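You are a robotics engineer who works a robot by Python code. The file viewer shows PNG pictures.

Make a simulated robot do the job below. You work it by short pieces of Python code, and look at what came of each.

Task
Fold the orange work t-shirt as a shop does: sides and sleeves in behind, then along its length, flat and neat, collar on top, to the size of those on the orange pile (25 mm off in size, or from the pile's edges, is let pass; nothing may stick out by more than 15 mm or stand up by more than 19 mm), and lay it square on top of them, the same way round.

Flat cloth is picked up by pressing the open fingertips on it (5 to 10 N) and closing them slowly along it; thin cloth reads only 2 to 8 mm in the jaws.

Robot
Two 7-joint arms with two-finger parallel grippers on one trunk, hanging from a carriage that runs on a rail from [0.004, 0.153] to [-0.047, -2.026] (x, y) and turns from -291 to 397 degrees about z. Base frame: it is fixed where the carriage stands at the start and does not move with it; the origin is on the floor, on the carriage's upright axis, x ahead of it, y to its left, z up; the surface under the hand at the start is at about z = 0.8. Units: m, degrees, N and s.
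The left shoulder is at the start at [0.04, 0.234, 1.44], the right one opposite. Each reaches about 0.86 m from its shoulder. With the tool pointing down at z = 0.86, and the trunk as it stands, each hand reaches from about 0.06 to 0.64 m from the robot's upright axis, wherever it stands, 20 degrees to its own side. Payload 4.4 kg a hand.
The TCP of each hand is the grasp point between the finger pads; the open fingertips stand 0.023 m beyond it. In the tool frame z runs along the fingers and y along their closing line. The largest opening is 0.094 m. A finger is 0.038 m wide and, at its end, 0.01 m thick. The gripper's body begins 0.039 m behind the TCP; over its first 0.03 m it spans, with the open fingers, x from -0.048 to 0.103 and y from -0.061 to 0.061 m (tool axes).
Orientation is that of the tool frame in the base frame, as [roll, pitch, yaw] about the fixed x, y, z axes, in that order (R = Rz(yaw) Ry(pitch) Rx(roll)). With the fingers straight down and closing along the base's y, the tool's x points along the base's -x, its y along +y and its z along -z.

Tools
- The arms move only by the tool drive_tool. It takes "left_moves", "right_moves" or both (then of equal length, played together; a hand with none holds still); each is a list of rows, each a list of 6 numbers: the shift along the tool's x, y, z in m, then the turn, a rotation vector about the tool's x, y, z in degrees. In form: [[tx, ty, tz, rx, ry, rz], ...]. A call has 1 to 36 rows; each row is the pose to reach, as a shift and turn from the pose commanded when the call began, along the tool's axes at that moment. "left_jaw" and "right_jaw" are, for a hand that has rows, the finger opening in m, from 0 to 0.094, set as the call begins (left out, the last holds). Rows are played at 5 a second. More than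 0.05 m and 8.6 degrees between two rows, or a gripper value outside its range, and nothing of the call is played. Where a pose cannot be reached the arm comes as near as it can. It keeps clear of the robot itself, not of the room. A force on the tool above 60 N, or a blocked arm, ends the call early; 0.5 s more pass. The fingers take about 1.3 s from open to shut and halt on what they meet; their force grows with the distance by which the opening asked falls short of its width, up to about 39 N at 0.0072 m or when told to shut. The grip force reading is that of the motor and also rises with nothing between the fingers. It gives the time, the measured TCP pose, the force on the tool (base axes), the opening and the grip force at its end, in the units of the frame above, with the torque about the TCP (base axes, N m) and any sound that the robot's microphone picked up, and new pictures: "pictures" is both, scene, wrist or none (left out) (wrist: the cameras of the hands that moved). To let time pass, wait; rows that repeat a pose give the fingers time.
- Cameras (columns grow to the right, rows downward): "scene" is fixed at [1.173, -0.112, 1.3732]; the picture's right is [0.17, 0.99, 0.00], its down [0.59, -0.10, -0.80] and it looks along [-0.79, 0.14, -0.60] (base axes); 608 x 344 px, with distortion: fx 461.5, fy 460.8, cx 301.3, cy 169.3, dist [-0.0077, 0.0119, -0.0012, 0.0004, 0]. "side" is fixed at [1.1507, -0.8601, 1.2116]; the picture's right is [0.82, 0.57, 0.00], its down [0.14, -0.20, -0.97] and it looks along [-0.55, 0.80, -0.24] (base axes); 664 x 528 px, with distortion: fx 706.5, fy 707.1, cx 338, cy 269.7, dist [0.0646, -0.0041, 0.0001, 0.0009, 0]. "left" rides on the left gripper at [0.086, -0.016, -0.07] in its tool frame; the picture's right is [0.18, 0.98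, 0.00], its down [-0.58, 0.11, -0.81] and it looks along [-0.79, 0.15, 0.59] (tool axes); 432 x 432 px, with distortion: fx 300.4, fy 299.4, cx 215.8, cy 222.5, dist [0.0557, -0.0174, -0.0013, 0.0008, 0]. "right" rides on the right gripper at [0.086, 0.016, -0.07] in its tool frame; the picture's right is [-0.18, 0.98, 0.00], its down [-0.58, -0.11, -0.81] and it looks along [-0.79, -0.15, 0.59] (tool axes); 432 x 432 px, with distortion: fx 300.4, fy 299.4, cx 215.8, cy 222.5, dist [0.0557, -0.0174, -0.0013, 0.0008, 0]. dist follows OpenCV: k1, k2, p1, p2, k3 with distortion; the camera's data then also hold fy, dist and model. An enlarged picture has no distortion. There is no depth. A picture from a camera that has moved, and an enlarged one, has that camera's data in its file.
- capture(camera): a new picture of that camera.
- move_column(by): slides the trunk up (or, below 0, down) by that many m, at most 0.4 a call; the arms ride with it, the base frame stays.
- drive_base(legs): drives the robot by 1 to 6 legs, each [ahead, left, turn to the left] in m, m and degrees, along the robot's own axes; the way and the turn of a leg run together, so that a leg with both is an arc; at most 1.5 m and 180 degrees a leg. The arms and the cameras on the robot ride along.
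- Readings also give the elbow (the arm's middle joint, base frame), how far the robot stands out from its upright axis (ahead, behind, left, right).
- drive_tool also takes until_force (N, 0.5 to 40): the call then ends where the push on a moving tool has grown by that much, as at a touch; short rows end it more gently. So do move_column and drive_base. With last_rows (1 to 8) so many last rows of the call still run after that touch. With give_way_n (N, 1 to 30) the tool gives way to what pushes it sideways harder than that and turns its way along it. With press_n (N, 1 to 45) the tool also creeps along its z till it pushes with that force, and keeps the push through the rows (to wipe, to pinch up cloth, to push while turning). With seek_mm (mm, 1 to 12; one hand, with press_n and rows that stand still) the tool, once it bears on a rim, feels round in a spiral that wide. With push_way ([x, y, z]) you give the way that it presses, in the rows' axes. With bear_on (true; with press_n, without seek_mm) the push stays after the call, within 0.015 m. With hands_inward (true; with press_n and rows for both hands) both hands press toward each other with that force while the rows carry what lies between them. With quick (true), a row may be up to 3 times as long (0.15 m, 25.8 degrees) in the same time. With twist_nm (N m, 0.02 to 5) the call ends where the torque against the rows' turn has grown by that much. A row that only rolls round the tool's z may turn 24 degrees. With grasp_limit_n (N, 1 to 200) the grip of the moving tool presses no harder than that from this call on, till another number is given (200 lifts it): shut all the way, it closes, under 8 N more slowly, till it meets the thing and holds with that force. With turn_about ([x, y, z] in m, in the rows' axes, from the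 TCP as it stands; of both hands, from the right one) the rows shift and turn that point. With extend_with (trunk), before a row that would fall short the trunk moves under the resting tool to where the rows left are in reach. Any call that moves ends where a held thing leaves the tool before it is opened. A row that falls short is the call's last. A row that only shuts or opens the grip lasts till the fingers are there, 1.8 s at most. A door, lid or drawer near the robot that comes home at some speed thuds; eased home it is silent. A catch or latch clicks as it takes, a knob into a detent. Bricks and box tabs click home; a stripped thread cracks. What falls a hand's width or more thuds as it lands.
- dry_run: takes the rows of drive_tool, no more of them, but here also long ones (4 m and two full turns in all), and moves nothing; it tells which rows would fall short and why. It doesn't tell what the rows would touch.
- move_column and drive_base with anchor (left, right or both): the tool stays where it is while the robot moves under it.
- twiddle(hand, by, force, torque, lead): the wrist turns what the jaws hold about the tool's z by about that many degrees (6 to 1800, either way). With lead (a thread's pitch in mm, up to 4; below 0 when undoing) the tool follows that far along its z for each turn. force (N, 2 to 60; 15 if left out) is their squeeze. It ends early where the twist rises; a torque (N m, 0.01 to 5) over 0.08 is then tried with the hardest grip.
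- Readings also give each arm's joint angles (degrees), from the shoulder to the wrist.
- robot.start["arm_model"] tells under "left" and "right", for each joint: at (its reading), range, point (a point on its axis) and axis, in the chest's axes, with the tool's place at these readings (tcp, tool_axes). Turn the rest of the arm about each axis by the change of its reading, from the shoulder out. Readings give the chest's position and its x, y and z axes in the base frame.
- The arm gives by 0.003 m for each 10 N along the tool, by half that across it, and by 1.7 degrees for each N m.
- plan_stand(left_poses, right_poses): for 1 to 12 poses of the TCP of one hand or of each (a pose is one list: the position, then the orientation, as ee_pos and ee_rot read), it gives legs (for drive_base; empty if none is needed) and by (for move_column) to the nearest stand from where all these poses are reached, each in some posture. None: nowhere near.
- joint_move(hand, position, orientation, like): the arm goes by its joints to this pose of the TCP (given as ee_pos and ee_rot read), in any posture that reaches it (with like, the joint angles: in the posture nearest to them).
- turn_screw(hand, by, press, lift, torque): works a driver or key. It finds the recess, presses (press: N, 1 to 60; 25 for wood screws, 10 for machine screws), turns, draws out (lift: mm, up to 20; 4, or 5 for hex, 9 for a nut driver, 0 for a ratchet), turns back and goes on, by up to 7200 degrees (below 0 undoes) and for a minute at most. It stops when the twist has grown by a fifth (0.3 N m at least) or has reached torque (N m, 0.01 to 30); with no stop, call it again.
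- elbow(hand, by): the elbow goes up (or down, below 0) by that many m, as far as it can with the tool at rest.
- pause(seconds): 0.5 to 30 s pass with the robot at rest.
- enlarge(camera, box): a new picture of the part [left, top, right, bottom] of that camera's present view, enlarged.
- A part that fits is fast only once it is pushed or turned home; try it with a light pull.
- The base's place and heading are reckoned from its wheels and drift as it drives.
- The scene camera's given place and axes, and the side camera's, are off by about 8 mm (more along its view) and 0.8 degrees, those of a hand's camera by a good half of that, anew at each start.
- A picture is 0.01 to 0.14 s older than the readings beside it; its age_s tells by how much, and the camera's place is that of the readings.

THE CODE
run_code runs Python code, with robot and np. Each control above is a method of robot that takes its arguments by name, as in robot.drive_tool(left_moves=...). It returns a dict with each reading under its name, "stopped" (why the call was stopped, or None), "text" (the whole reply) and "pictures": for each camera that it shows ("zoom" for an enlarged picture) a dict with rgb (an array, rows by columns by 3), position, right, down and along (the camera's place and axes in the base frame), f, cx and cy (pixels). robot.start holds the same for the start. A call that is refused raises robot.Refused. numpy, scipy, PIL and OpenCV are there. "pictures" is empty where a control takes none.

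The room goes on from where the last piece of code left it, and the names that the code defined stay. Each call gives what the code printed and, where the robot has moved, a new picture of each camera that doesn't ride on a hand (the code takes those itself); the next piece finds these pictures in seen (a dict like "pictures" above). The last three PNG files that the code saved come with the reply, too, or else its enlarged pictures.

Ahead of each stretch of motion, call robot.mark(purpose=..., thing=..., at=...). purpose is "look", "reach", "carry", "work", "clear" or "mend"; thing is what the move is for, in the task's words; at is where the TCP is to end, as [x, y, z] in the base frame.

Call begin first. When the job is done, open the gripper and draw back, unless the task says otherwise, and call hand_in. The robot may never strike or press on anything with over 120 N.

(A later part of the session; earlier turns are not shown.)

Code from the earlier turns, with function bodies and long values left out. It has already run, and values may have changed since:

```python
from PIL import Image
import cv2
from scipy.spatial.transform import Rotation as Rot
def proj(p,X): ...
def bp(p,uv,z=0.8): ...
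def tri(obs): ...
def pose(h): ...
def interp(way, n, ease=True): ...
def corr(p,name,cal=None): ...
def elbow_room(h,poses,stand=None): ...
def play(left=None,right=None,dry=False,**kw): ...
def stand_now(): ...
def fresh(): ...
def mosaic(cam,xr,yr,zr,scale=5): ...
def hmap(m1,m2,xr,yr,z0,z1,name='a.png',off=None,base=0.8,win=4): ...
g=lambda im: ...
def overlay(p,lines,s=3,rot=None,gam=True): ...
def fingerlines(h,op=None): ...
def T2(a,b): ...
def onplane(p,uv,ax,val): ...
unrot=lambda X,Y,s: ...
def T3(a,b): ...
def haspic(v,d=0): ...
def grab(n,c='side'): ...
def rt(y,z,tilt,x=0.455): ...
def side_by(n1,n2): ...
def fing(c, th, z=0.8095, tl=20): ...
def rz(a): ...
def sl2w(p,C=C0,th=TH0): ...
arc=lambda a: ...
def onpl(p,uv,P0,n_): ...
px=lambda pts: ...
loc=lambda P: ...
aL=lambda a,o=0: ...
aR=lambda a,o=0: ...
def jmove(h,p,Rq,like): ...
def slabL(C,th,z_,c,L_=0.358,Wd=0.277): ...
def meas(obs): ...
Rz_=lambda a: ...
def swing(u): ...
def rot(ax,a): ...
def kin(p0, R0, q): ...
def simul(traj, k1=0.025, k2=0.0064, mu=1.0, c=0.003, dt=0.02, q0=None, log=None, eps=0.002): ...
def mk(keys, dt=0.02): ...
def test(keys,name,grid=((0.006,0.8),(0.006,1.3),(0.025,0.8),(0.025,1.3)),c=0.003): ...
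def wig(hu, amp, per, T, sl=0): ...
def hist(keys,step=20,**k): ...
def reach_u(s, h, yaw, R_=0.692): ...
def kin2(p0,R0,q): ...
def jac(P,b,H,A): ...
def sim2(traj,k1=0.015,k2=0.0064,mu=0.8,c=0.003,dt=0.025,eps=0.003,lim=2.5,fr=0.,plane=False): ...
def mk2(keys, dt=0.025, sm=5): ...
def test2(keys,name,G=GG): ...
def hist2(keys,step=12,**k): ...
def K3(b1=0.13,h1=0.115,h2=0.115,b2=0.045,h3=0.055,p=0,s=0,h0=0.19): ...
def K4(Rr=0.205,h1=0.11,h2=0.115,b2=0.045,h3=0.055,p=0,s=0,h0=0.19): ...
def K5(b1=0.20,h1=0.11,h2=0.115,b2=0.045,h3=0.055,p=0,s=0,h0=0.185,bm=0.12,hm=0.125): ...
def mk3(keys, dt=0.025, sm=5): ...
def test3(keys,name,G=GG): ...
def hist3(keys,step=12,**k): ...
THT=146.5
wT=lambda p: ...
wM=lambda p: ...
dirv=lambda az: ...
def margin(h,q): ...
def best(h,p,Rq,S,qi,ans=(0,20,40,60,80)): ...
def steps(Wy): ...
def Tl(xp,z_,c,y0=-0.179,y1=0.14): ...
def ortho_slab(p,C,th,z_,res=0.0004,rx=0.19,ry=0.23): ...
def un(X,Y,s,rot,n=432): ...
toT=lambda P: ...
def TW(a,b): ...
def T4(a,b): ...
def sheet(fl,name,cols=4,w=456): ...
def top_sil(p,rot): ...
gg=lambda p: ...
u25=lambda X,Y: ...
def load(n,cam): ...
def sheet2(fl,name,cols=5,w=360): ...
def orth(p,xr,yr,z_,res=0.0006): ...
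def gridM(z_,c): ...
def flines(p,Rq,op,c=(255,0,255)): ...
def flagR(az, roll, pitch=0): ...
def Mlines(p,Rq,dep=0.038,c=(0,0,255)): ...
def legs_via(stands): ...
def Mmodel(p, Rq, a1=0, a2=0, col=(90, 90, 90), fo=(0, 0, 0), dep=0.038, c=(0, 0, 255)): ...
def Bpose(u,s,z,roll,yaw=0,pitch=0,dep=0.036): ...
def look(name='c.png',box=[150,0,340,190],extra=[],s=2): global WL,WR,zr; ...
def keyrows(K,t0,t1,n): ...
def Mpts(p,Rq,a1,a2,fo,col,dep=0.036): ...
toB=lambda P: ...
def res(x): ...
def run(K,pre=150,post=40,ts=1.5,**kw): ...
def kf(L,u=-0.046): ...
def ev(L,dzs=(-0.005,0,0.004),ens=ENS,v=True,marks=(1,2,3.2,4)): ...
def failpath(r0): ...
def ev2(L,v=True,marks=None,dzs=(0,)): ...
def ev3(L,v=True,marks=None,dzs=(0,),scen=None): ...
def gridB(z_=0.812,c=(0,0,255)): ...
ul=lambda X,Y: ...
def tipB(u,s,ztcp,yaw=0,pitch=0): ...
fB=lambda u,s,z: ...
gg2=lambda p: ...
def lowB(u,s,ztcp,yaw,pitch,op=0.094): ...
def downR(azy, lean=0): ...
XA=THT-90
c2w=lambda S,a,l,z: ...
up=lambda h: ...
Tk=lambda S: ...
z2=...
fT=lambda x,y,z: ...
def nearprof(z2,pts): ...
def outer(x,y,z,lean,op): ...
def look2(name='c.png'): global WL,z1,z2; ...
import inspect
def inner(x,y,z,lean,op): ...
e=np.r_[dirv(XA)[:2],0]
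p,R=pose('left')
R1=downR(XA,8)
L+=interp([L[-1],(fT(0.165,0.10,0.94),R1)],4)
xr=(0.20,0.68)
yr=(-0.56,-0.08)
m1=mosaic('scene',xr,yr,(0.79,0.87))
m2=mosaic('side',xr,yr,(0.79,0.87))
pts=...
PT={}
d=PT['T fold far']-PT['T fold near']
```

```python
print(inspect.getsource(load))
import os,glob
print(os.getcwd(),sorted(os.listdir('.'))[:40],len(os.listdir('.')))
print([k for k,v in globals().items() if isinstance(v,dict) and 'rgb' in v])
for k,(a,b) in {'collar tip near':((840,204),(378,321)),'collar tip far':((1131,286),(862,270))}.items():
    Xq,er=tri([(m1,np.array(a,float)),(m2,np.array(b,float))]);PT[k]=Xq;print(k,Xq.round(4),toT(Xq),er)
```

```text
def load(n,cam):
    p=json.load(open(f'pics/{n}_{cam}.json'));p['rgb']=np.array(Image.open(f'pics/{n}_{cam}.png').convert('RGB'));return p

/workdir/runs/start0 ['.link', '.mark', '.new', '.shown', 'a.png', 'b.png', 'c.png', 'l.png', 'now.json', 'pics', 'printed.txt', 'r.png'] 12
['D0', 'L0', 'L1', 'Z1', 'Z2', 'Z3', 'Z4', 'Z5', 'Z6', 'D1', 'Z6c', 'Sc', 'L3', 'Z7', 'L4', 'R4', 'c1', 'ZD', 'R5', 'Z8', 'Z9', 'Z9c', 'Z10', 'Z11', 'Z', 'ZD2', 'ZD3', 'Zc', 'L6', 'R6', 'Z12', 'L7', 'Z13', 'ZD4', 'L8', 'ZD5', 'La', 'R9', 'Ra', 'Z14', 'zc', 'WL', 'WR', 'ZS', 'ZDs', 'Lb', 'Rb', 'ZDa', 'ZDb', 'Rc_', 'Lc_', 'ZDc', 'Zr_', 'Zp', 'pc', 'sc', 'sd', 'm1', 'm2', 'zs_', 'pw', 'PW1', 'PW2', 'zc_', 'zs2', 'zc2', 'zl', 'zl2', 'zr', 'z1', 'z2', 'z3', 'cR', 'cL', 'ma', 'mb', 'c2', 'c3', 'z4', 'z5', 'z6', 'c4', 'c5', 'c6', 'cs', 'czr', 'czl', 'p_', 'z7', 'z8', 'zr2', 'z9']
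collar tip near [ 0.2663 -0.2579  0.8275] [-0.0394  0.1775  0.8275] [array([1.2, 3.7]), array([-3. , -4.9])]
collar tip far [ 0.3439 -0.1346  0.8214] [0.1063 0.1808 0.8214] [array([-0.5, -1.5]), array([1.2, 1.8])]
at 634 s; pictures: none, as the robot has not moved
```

```python
fs=sorted(glob.glob('pics/*_scene.png'),key=lambda f:int(os.path.basename(f).split('_')[0]))
ns=[int(os.path.basename(f).split('_')[0]) for f in fs];print(len(ns),ns[0],ns[-1])
sel=[ns[int(i)] for i in np.linspace(0,len(ns)-1,48)]
ims=[]
for n in sel:
    im=cv2.resize(np.array(Image.open(f'pics/{n}_scene.png').convert('RGB')),(304,172),interpolation=cv2.INTER_AREA);cv2.putText(im,str(n),(3,18),0,0.6,(255,255,0),2);ims.append(im)
Image.fromarray(np.vstack([np.hstack(ims[i*6:i*6+6]) for i in range(8)])).save('a.png')
```

```text
235 0 982
Traceback (most recent call last):
  File "code304", line 6, in <module>
    im=cv2.resize(np.array(Image.open(f'pics/{n}_scene.png').convert('RGB')),(304,172),interpolation=cv2.INTER_AREA);cv2.putText(im,str(n),(3,18),0,0.6,(255,255,0),2);ims.append(im)
                           ~~~~~~~~~~^^^^^^^^^^^^^^^^^^^^^^^
FileNotFoundError: [Errno 2] No such file or directory: 'pics/0_scene.png'
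at 634 s; pictures: none, as the robot has not moved
```

```python
print(fs[:3])
sel=[fs[int(i)] for i in np.linspace(0,len(fs)-1,48)]
ims=[]
for f in sel:
    im=cv2.resize(np.array(Image.open(f).convert('RGB')),(304,172),interpolation=cv2.INTER_AREA);cv2.putText(im,os.path.basename(f).split('_')[0],(3,18),0,0.6,(255,255,0),2);ims.append(im)
Image.fromarray(np.vstack([np.hstack(ims[i*6:i*6+6]) for i in range(8)])).save('a.png')
```

```text
['pics/000_scene.png', 'pics/001_scene.png', 'pics/008_scene.png']
at 634 s; pictures: a.png
```

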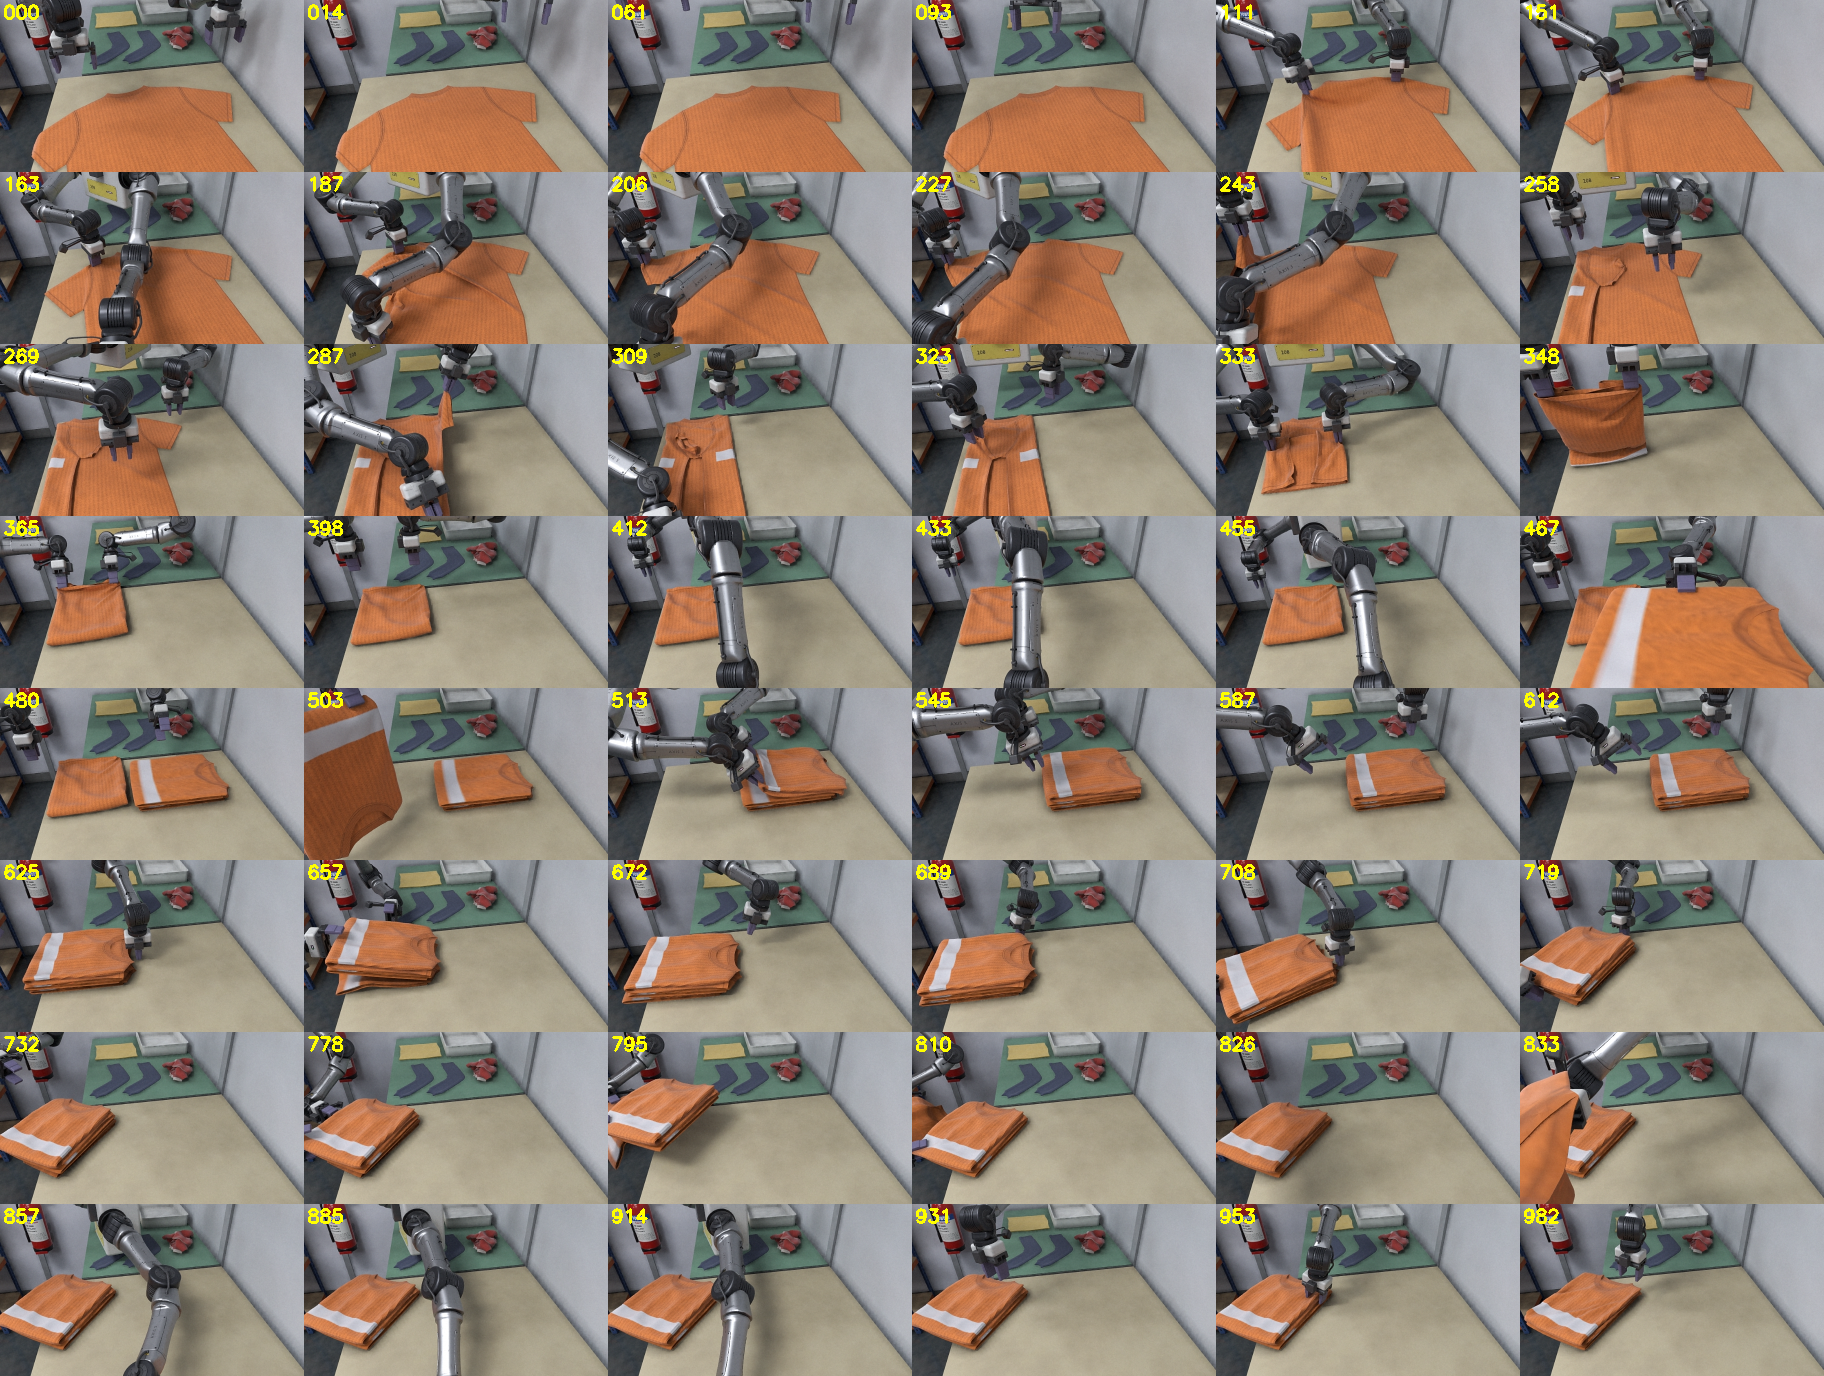

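```python
p480=corr(load('480','scene'),'scene')
def rect(p,C,th,z,half=(0.2,0.23),res=0.0005):
    xs=np.arange(-half[0],half[0],res);ys=np.arange(half[1],-half[1],-res);Xg,Yg=np.meshgrid(xs,ys)
    P=(rz(th-90)@np.stack([Xg.ravel(),Yg.ravel()])).T+np.array(C);uv=proj(p,np.c_[P,np.full(len(P),z)]).reshape(Xg.shape+(2,)).astype(np.float32)
    im=cv2.remap(g(p['rgb']),uv[...,0],uv[...,1],cv2.INTER_CUBIC)
    for x in np.arange(-0.15,0.151,0.05):
        c_=int((x+half[0])/res);cv2.line(im,(c_,0),(c_,im.shape[0]),(0,255,255),1);cv2.putText(im,'%.2f'%x,(c_+2,12),0,0.4,(255,255,255),1)
    for y in np.arange(-0.2,0.201,0.05):
        r_=int((half[1]-y)/res);cv2.line(im,(0,r_),(im.shape[1],r_),(0,255,255),1);cv2.putText(im,'%.2f'%y,(2,r_-2),0,0.4,(255,255,255),1)
    return im
c480=bp(p480,np.array([[355.,185]]),0.8374)[0];print(c480)
C2=wT((0.0145,0.0105));TH2=THT-2.9;print(C2,TH2)
Image.fromarray(np.hstack([rect(p480,c480[:2],90,0.8374),rect(m1,C2,TH2,0.839)])).save('a.png')
```

```text
[0.50840992 0.10285943 0.8374    ]
[ 0.43524729 -0.30511332] 143.6
at 634 s; pictures: a.png
```

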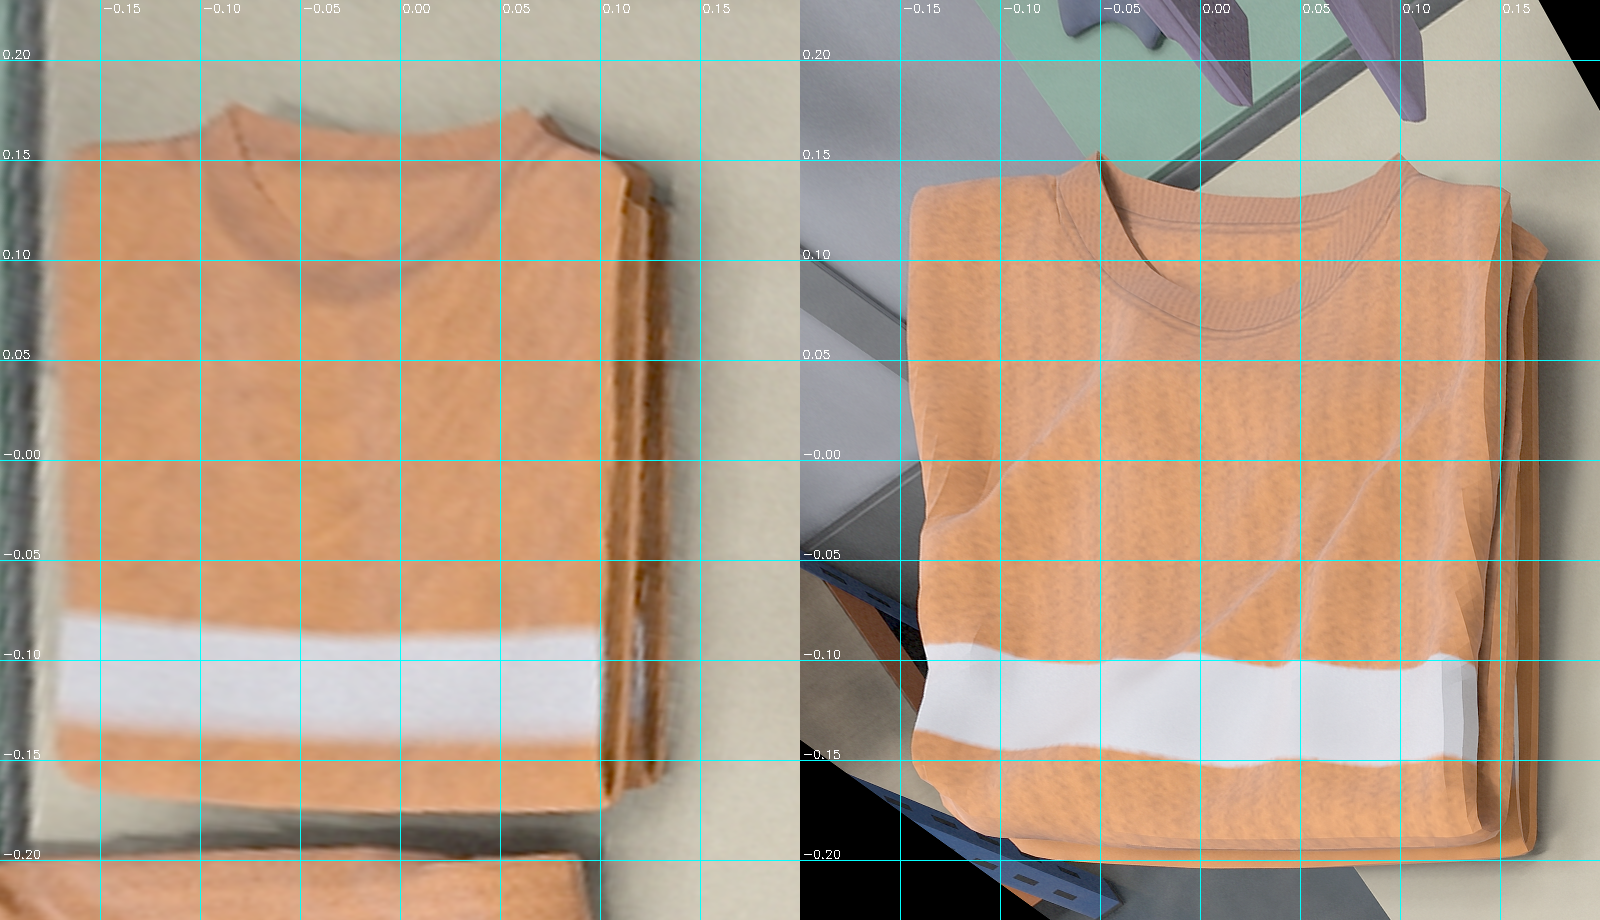

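```python
CT=C2.copy();THT=TH2;XA=THT-90
ex=np.r_[dirv(XA)[:2],0];ey=np.r_[dirv(THT)[:2],0]
def tiltR(t,lean=0): # t>0: fingers point toward the fold end
    return Rot.from_rotvec(-ex*np.radians(t))*downR(XA,lean)
Rq=tiltR(30);print(Rq.apply([0,0,1])@ey,Rq.apply([1,0,0])@ey)
p,R=pose('left')
tg=(fT(0.01,0.245,0.875),Rq)
L=interp([(p,R),(fT(0.07,0.21,0.925),tiltR(18,3)),tg],9)
print(steps([(p,R)]+L),toT(tg[0]+Rq.apply([0.086,0,-0.07])),tg[0]+Rq.apply([0.086,0,-0.07]))
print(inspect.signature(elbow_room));print(elbow_room('left',L,stand_now()))
print(play(L,dry=True))
```

```text
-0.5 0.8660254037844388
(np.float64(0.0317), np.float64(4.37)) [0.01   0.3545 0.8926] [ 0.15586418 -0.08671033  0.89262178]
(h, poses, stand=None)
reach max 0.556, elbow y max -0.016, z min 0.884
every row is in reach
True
at 634 s; pictures: scene, side
```

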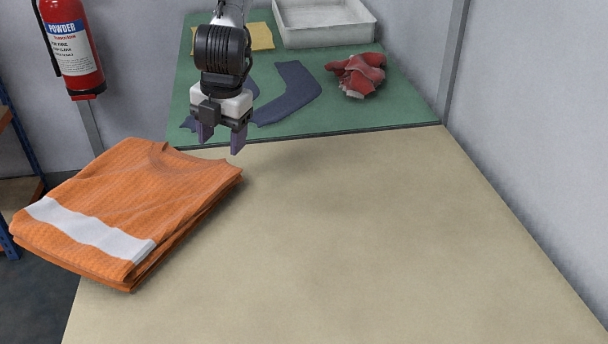

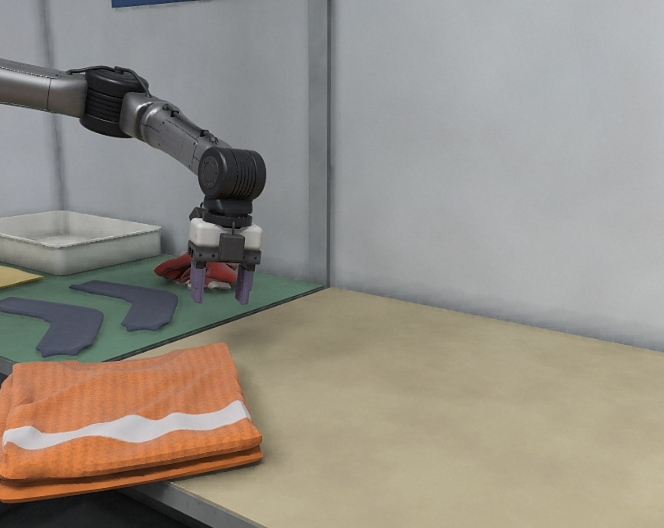

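```python
robot.mark(purpose='look',thing='open end of the folded t-shirt',at=[float(x) for x in tg[0]])
r=play(L,left_jaw=0.094)
WL=corr(robot.capture(camera='left')['pictures']['left'],'left')
Image.fromarray(overlay(WL,slabL(CT,THT,0.8187,(0,255,0)),3,2)).save('a.png')
```

```text
stopped: None t 637.1
left [0.2444, -0.1516, 0.8749] [-179.9, 29.9, 143.6] F [0.5, 0.6, 1.3] open 0.094 grip 0.1 q [51.7, 88.3, -96.4, 116.3, 78.5, -22.6, -20.9] elb [-0.054, -0.019, 1.228]
right [0.5255, -0.5952, 0.8425] [-90.2, 0.0, 15.9] F [2.2, 1.5, 0.9] open 0.094 grip 0.0 q [55.3, 22.4, -100.4, 50.9, 6.4, 66.2, -41.9] elb [0.374, -0.913, 1.048]
base [-0.0128, -0.6276, 10.5] chest [-0.0146, -0.6297, 1.2569]
at 637 s; pictures: scene, side, a.png
```

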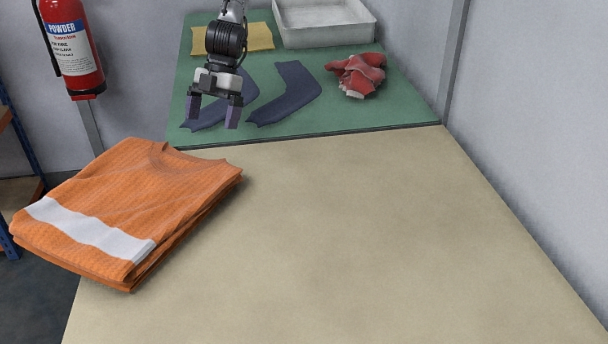

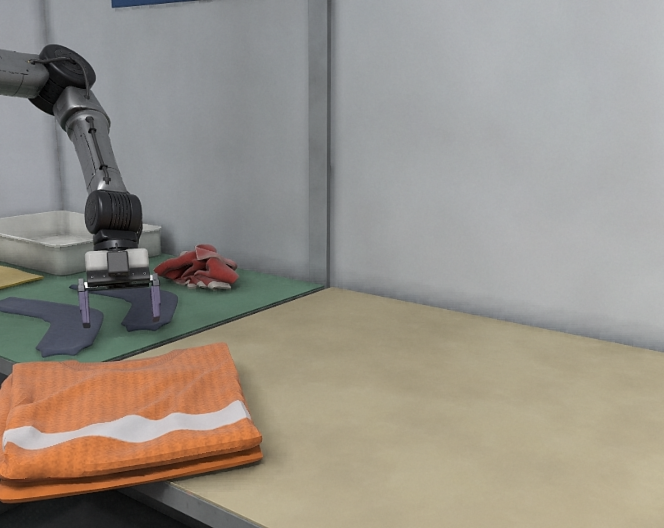

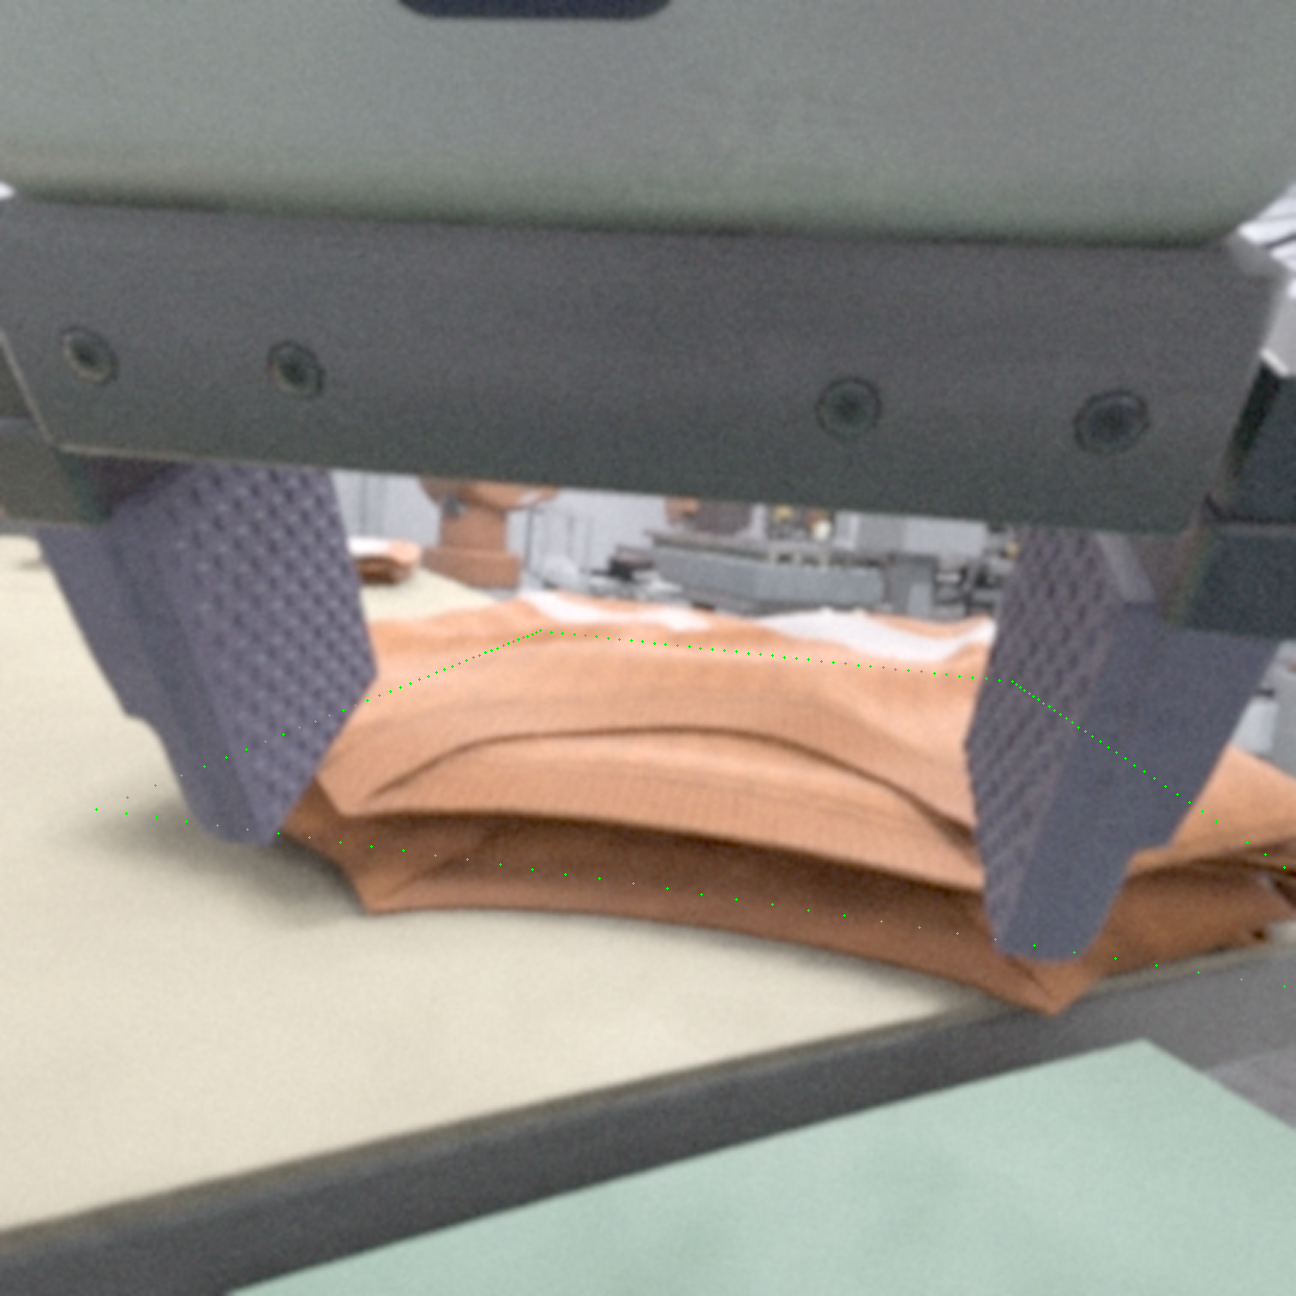

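```python
za=corr(robot.enlarge(camera='left',box=[0,85,130,215])['pictures']['zoom'],'left')
zb=corr(robot.enlarge(camera='left',box=[100,85,230,215])['pictures']['zoom'],'left')
zc=corr(robot.enlarge(camera='left',box=[220,105,350,235])['pictures']['zoom'],'left')
def br(im,k=0.6): return (255*(im/255.)**k).astype(np.uint8)
Image.fromarray(np.hstack([br(overlay(z,[],1.45,2)) for z in(zc,zb,za)])).save('a.png')
```

```text
at 637 s; pictures: a.png
```

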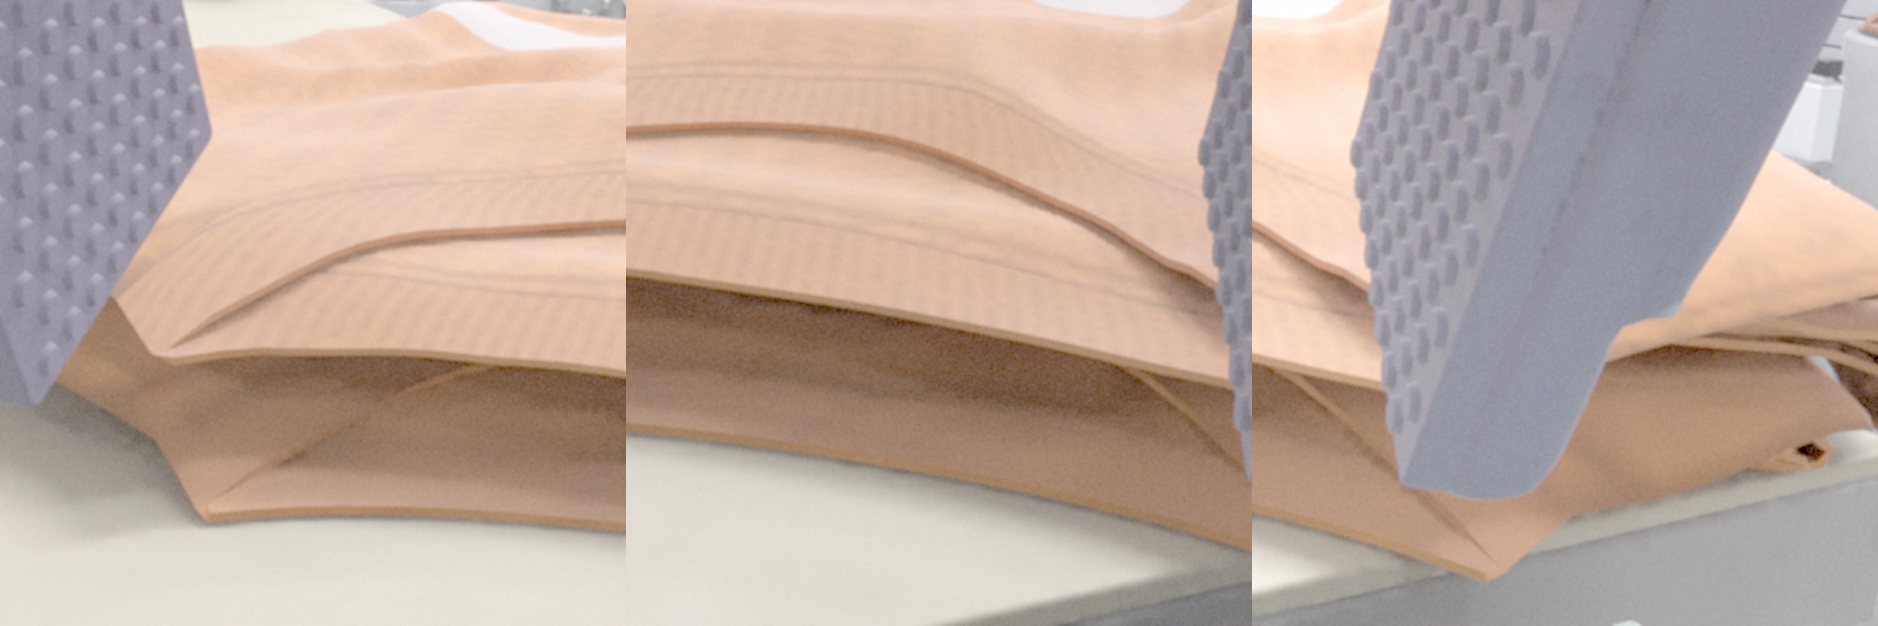

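```python
sel=[f for f in fs if 315<=int(os.path.basename(f).split('_')[0])<=400];print([os.path.basename(f)[:3] for f in sel])
sel=[sel[int(i)] for i in np.linspace(0,len(sel)-1,12)]
ims=[]
for f in sel:
    im=cv2.resize(np.array(Image.open(f).convert('RGB'))[60:344,30:350],None,fx=1.45,fy=1.45,interpolation=cv2.INTER_CUBIC);cv2.putText(im,os.path.basename(f).split('_')[0],(3,18),0,0.6,(255,255,0),2);ims.append(im)
Image.fromarray(np.vstack([np.hstack(ims[i*4:i*4+4]) for i in range(3)])).save('a.png')
```

```text
['317', '318', '321', '323', '324', '325', '328', '331', '333', '336', '339', '340', '344', '348', '350', '357', '359', '362', '365', '369', '372', '373', '380', '398', '399']
at 637 s; pictures: a.png
```

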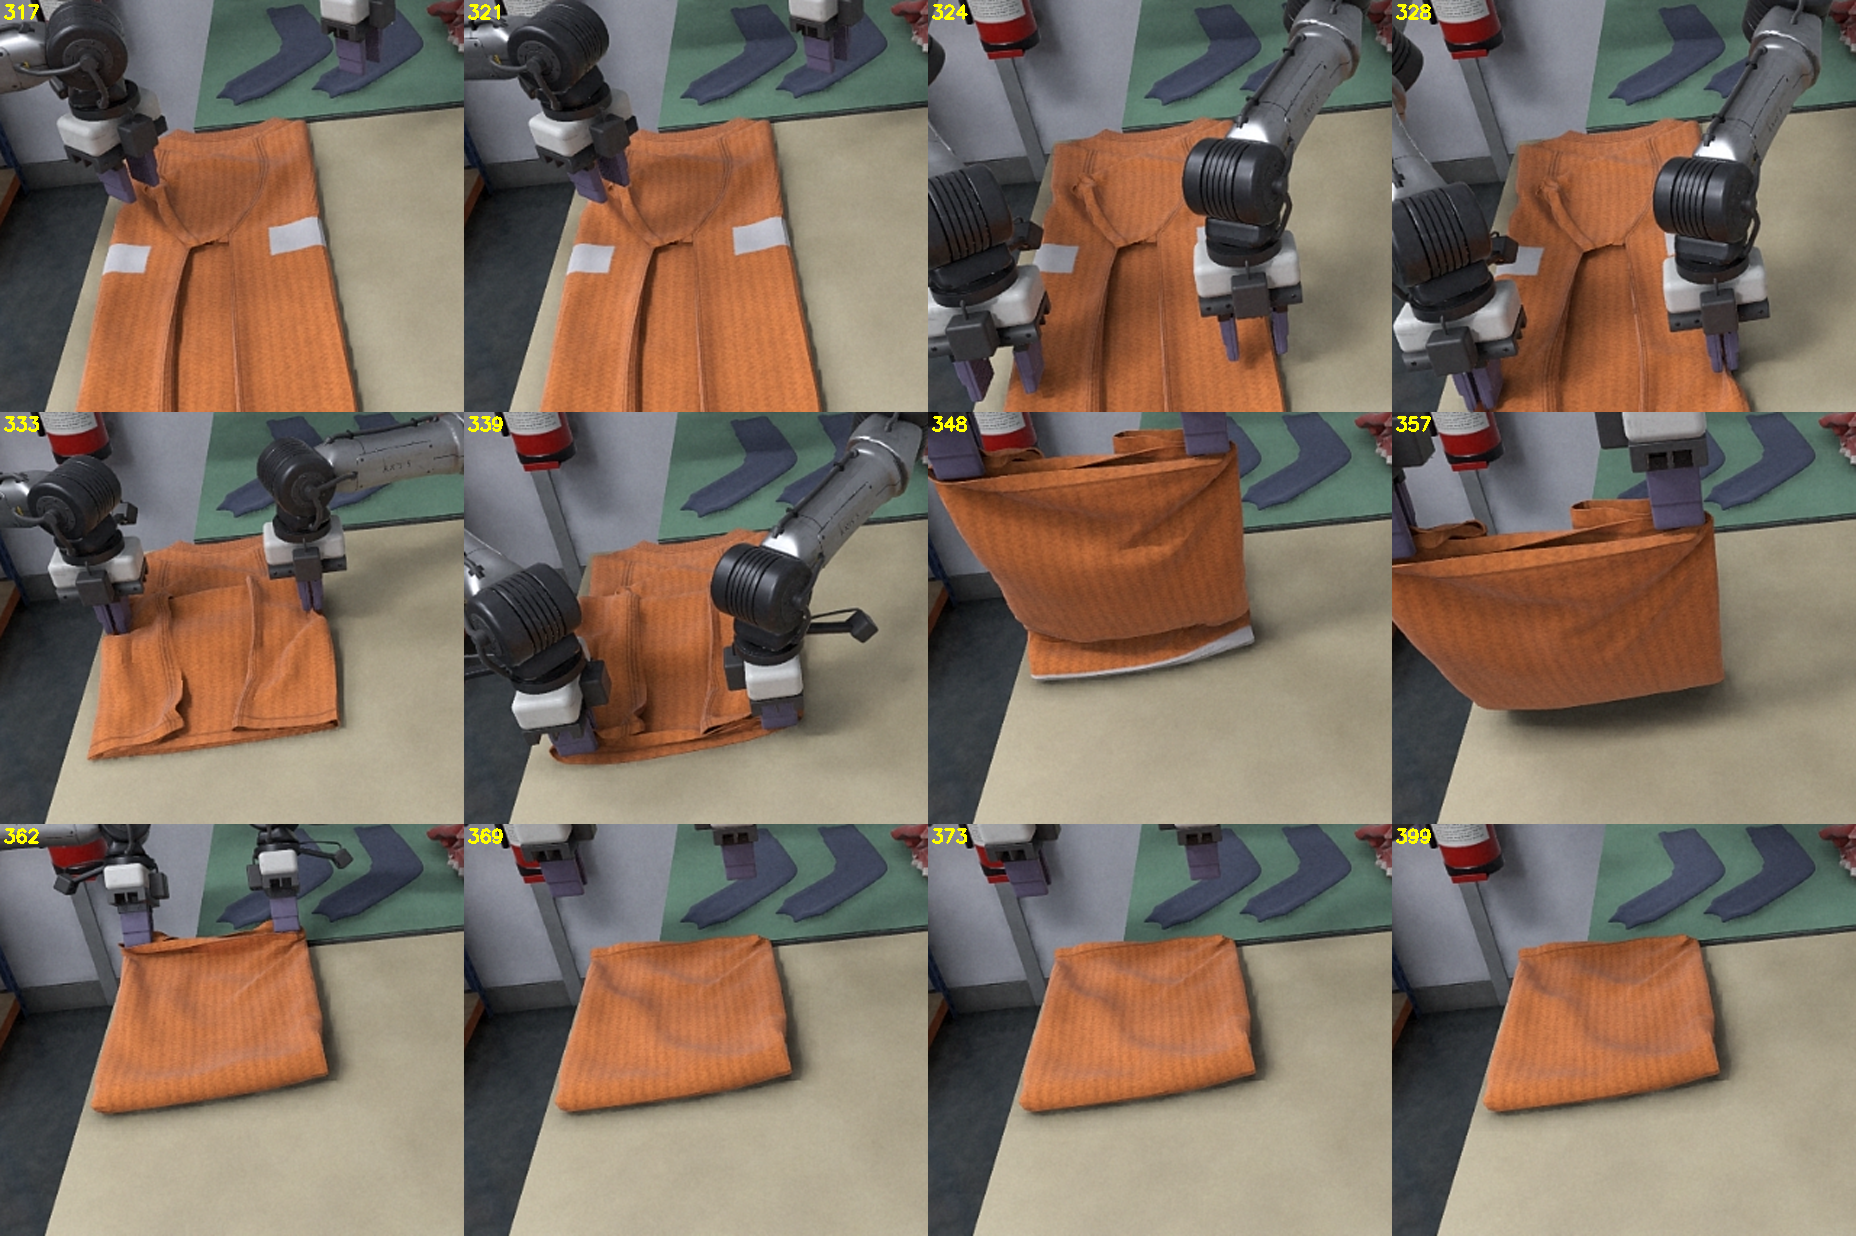

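```python
p,R=pose('left');Rv=downR(XA,0)
L=interp([(p,R),(fT(0.012,0.16,0.892),tiltR(9)),(fT(0.012,0.112,0.882),Rv),(fT(0.012,0.108,0.860),Rv)],9)
print(steps([(p,R)]+L));elbow_room('left',L,stand_now())
if play(L,dry=True):
    robot.mark(purpose='reach',thing='hem under the neck of the folded t-shirt',at=[float(x) for x in fT(0.012,0.108,0.848)])
    r=play(L,left_jaw=0.08)
    r=play([(fT(0.012,0.108,z),Rv) for z in(0.856,0.852,0.849,0.846,0.843)],until_force=6)
    print(toT(pose('left')[0]))
    look2()
```

```text
(np.float64(0.0227), np.float64(4.8))
every row is in reach
stopped: None t 639.3
left [0.3556, -0.2318, 0.8601] [-179.6, 0.1, 143.7] F [1.0, -0.3, 0.4] open 0.08 grip 0.1 q [64.6, 59.6, -96.8, 106.7, 68.4, -66.8, 5.5] elb [0.118, -0.055, 1.16]
right [0.5252, -0.5953, 0.8424] [-90.2, 0.0, 16.0] F [1.3, 0.9, 1.2] open 0.094 grip 0.0 q [55.3, 22.5, -100.4, 51.1, 6.4, 66.1, -41.9] elb [0.374, -0.914, 1.048]
base [-0.0128, -0.6277, 10.5] chest [-0.0147, -0.6298, 1.2563]
stopped: stopped in row 5 (left hand): the force on the tool changed by as much as was asked; the commanded pose now lies on the row's line, as far along as the tool got t 640.9
left [0.3563, -0.231, 0.8495] [179.8, 0.1, 143.6] F [1.5, 0.7, 3.8] open 0.08 grip 0.0 q [63.5, 59.0, -97.0, 105.7, 67.1, -65.9, 5.8] elb [0.119, -0.057, 1.155]
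right [0.5256, -0.595, 0.8425] [-90.2, 0.0, 16.0] F [1.2, 1.1, 1.5] open 0.094 grip 0.0 q [55.3, 22.5, -100.4, 51.1, 6.4, 66.1, -41.9] elb [0.374, -0.914, 1.048]
base [-0.0128, -0.6276, 10.5] chest [-0.0144, -0.6296, 1.2562]
[0.0128 0.1075 0.8495]
at 641 s; pictures: scene, side, c.png, b.png
```

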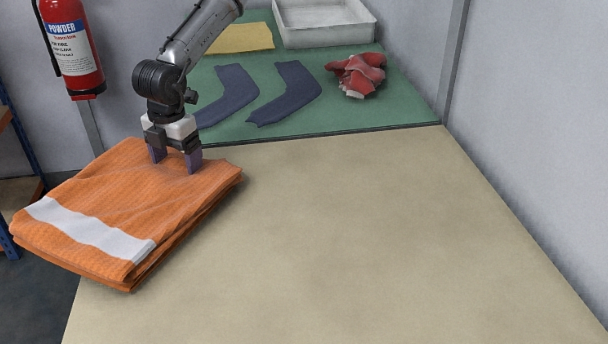

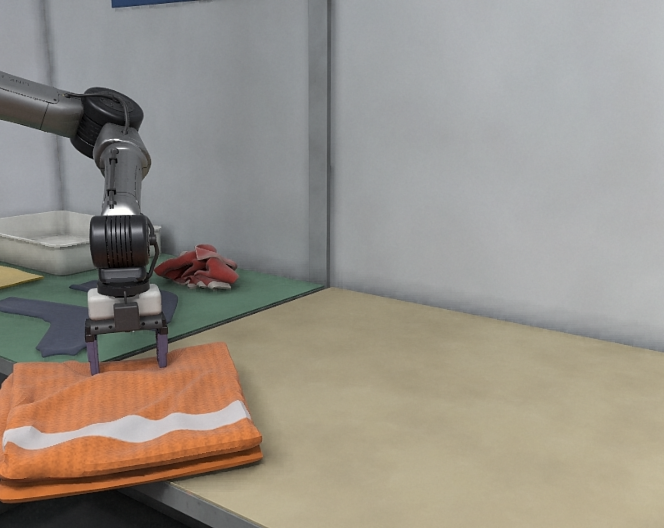

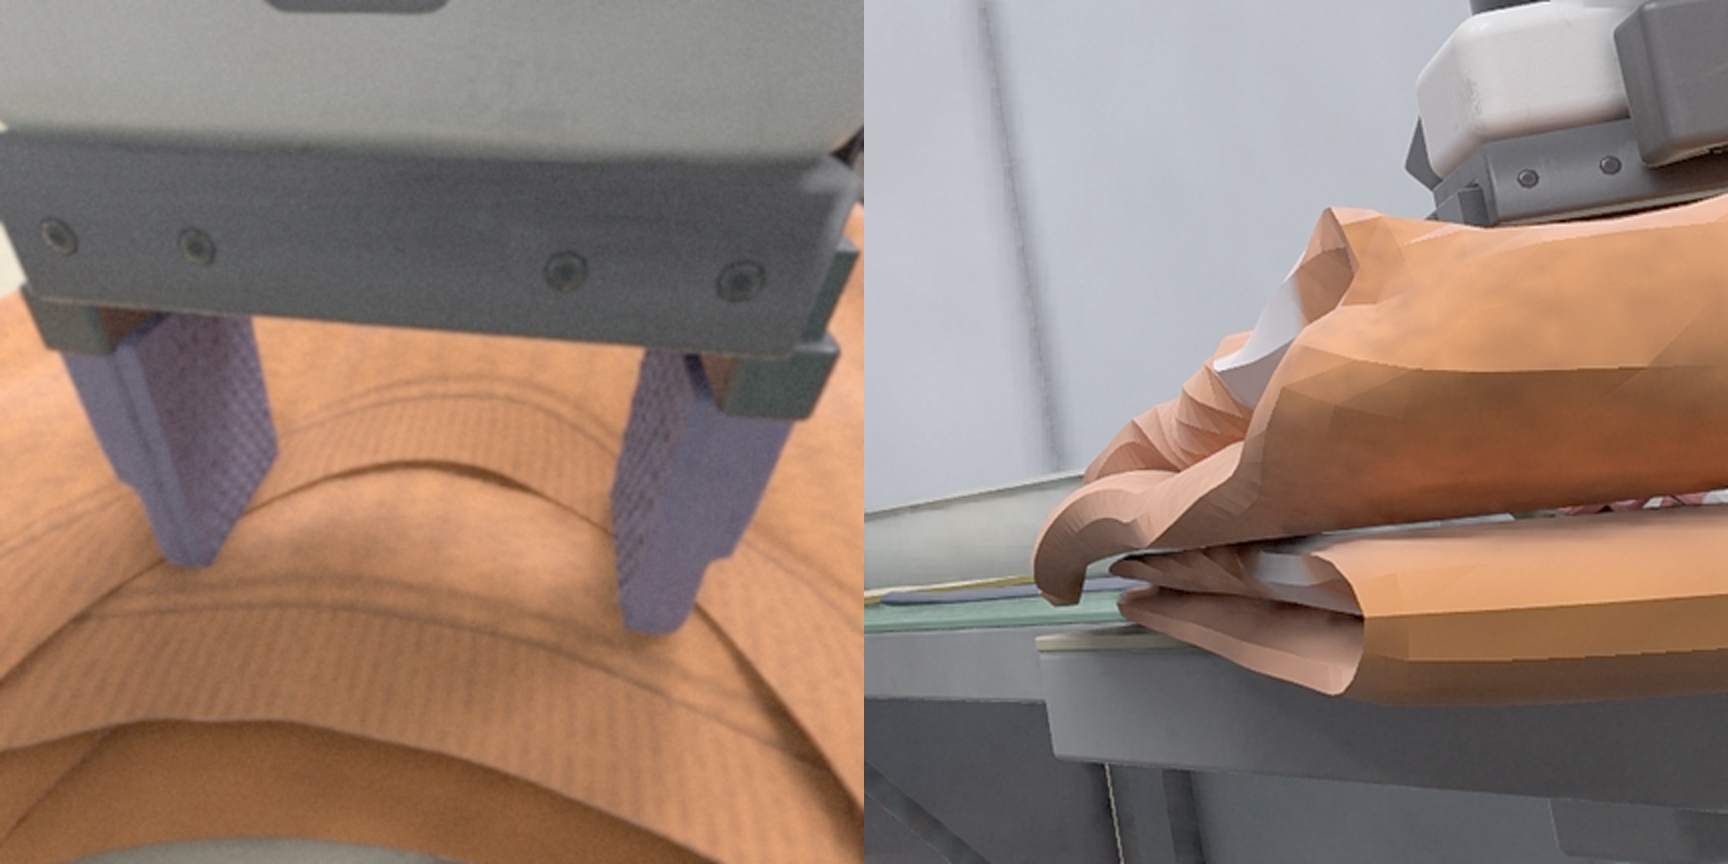

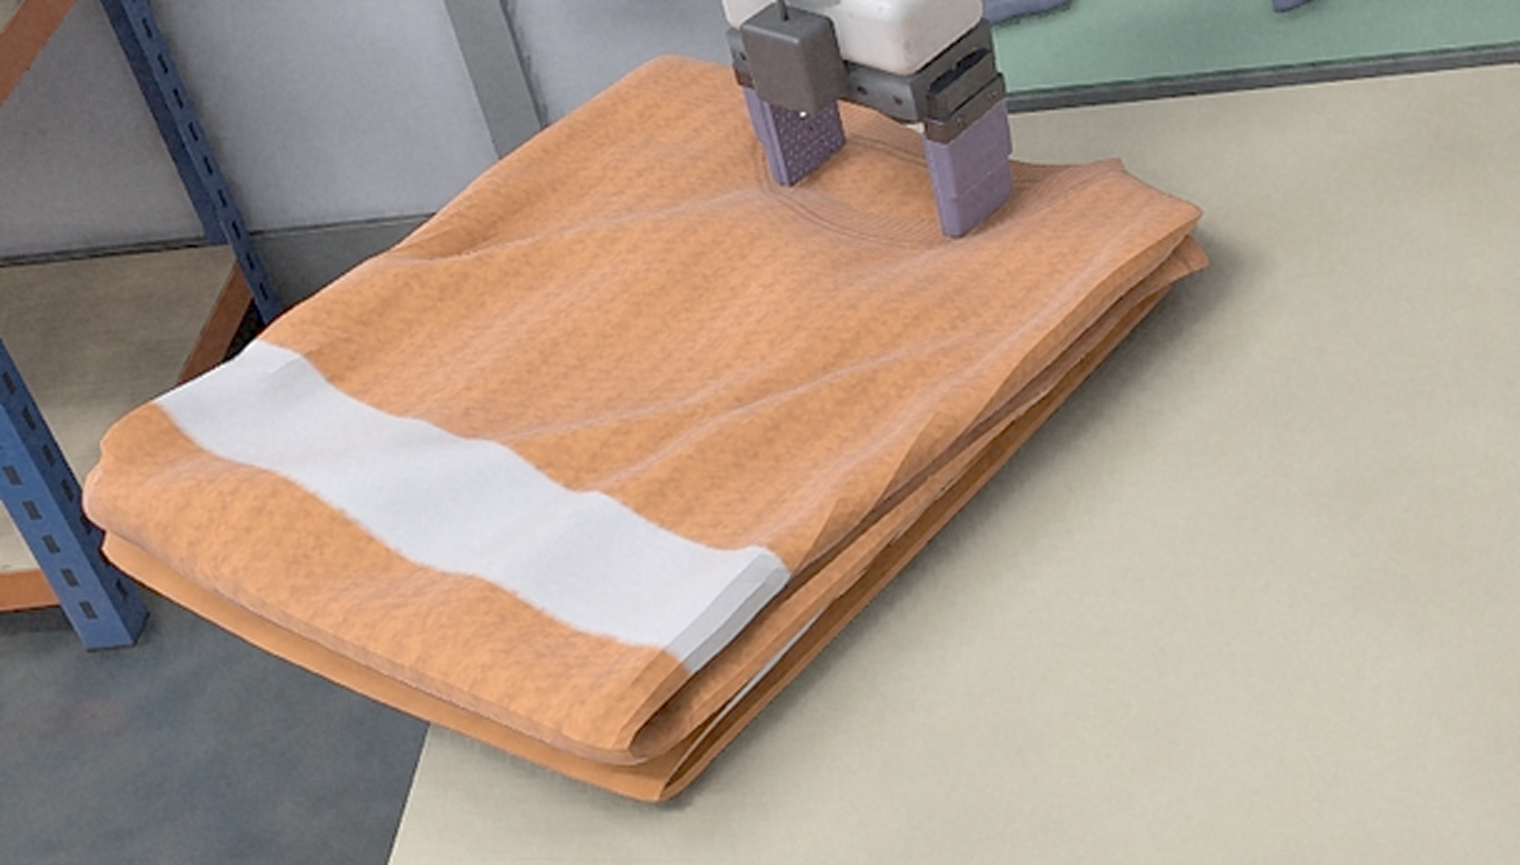

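```python
p,R=pose('left')
robot.mark(purpose='work',thing='take in the hem of the folded t-shirt',at=[float(x) for x in p+ex*0.003])
r=play([(p,R)]*2,press_n=8)
p,R=pose('left')
r=play([(p+ex*0.002,R),(p+ex*0.003,R),(p+ex*0.003,R)],press_n=8,left_jaw=0.062)
print(toT(pose('left')[0]))
look2()
```

```text
stopped: None t 641.6
left [0.3564, -0.2309, 0.8488] [179.8, 0.1, 143.6] F [0.5, 0.0, 6.6] open 0.08 grip 0.4 q [63.4, 58.9, -97.0, 105.6, 67.0, -65.8, 5.8] elb [0.119, -0.057, 1.155]
right [0.5257, -0.595, 0.8426] [-90.2, 0.0, 15.9] F [1.2, 1.1, 1.5] open 0.094 grip 0.0 q [55.3, 22.5, -100.4, 51.1, 6.4, 66.1, -41.9] elb [0.374, -0.914, 1.048]
base [-0.0128, -0.6276, 10.5] chest [-0.0145, -0.6296, 1.2563]
stopped: None t 642.6
left [0.3589, -0.2282, 0.8478] [179.7, 0.4, 143.5] F [0.4, 0.6, 7.7] open 0.0608 grip 2.1 q [63.4, 58.9, -96.8, 104.9, 67.2, -65.4, 5.0] elb [0.119, -0.057, 1.154]
right [0.5257, -0.5948, 0.8426] [-90.2, 0.0, 16.0] F [0.8, 1.3, 1.5] open 0.094 grip 0.1 q [55.3, 22.5, -100.4, 51.1, 6.4, 66.1, -41.9] elb [0.374, -0.914, 1.048]
base [-0.0128, -0.6276, 10.5] chest [-0.0144, -0.6295, 1.2563]
[0.0166 0.1071 0.8478]
at 643 s; pictures: scene, side, c.png, b.png
```

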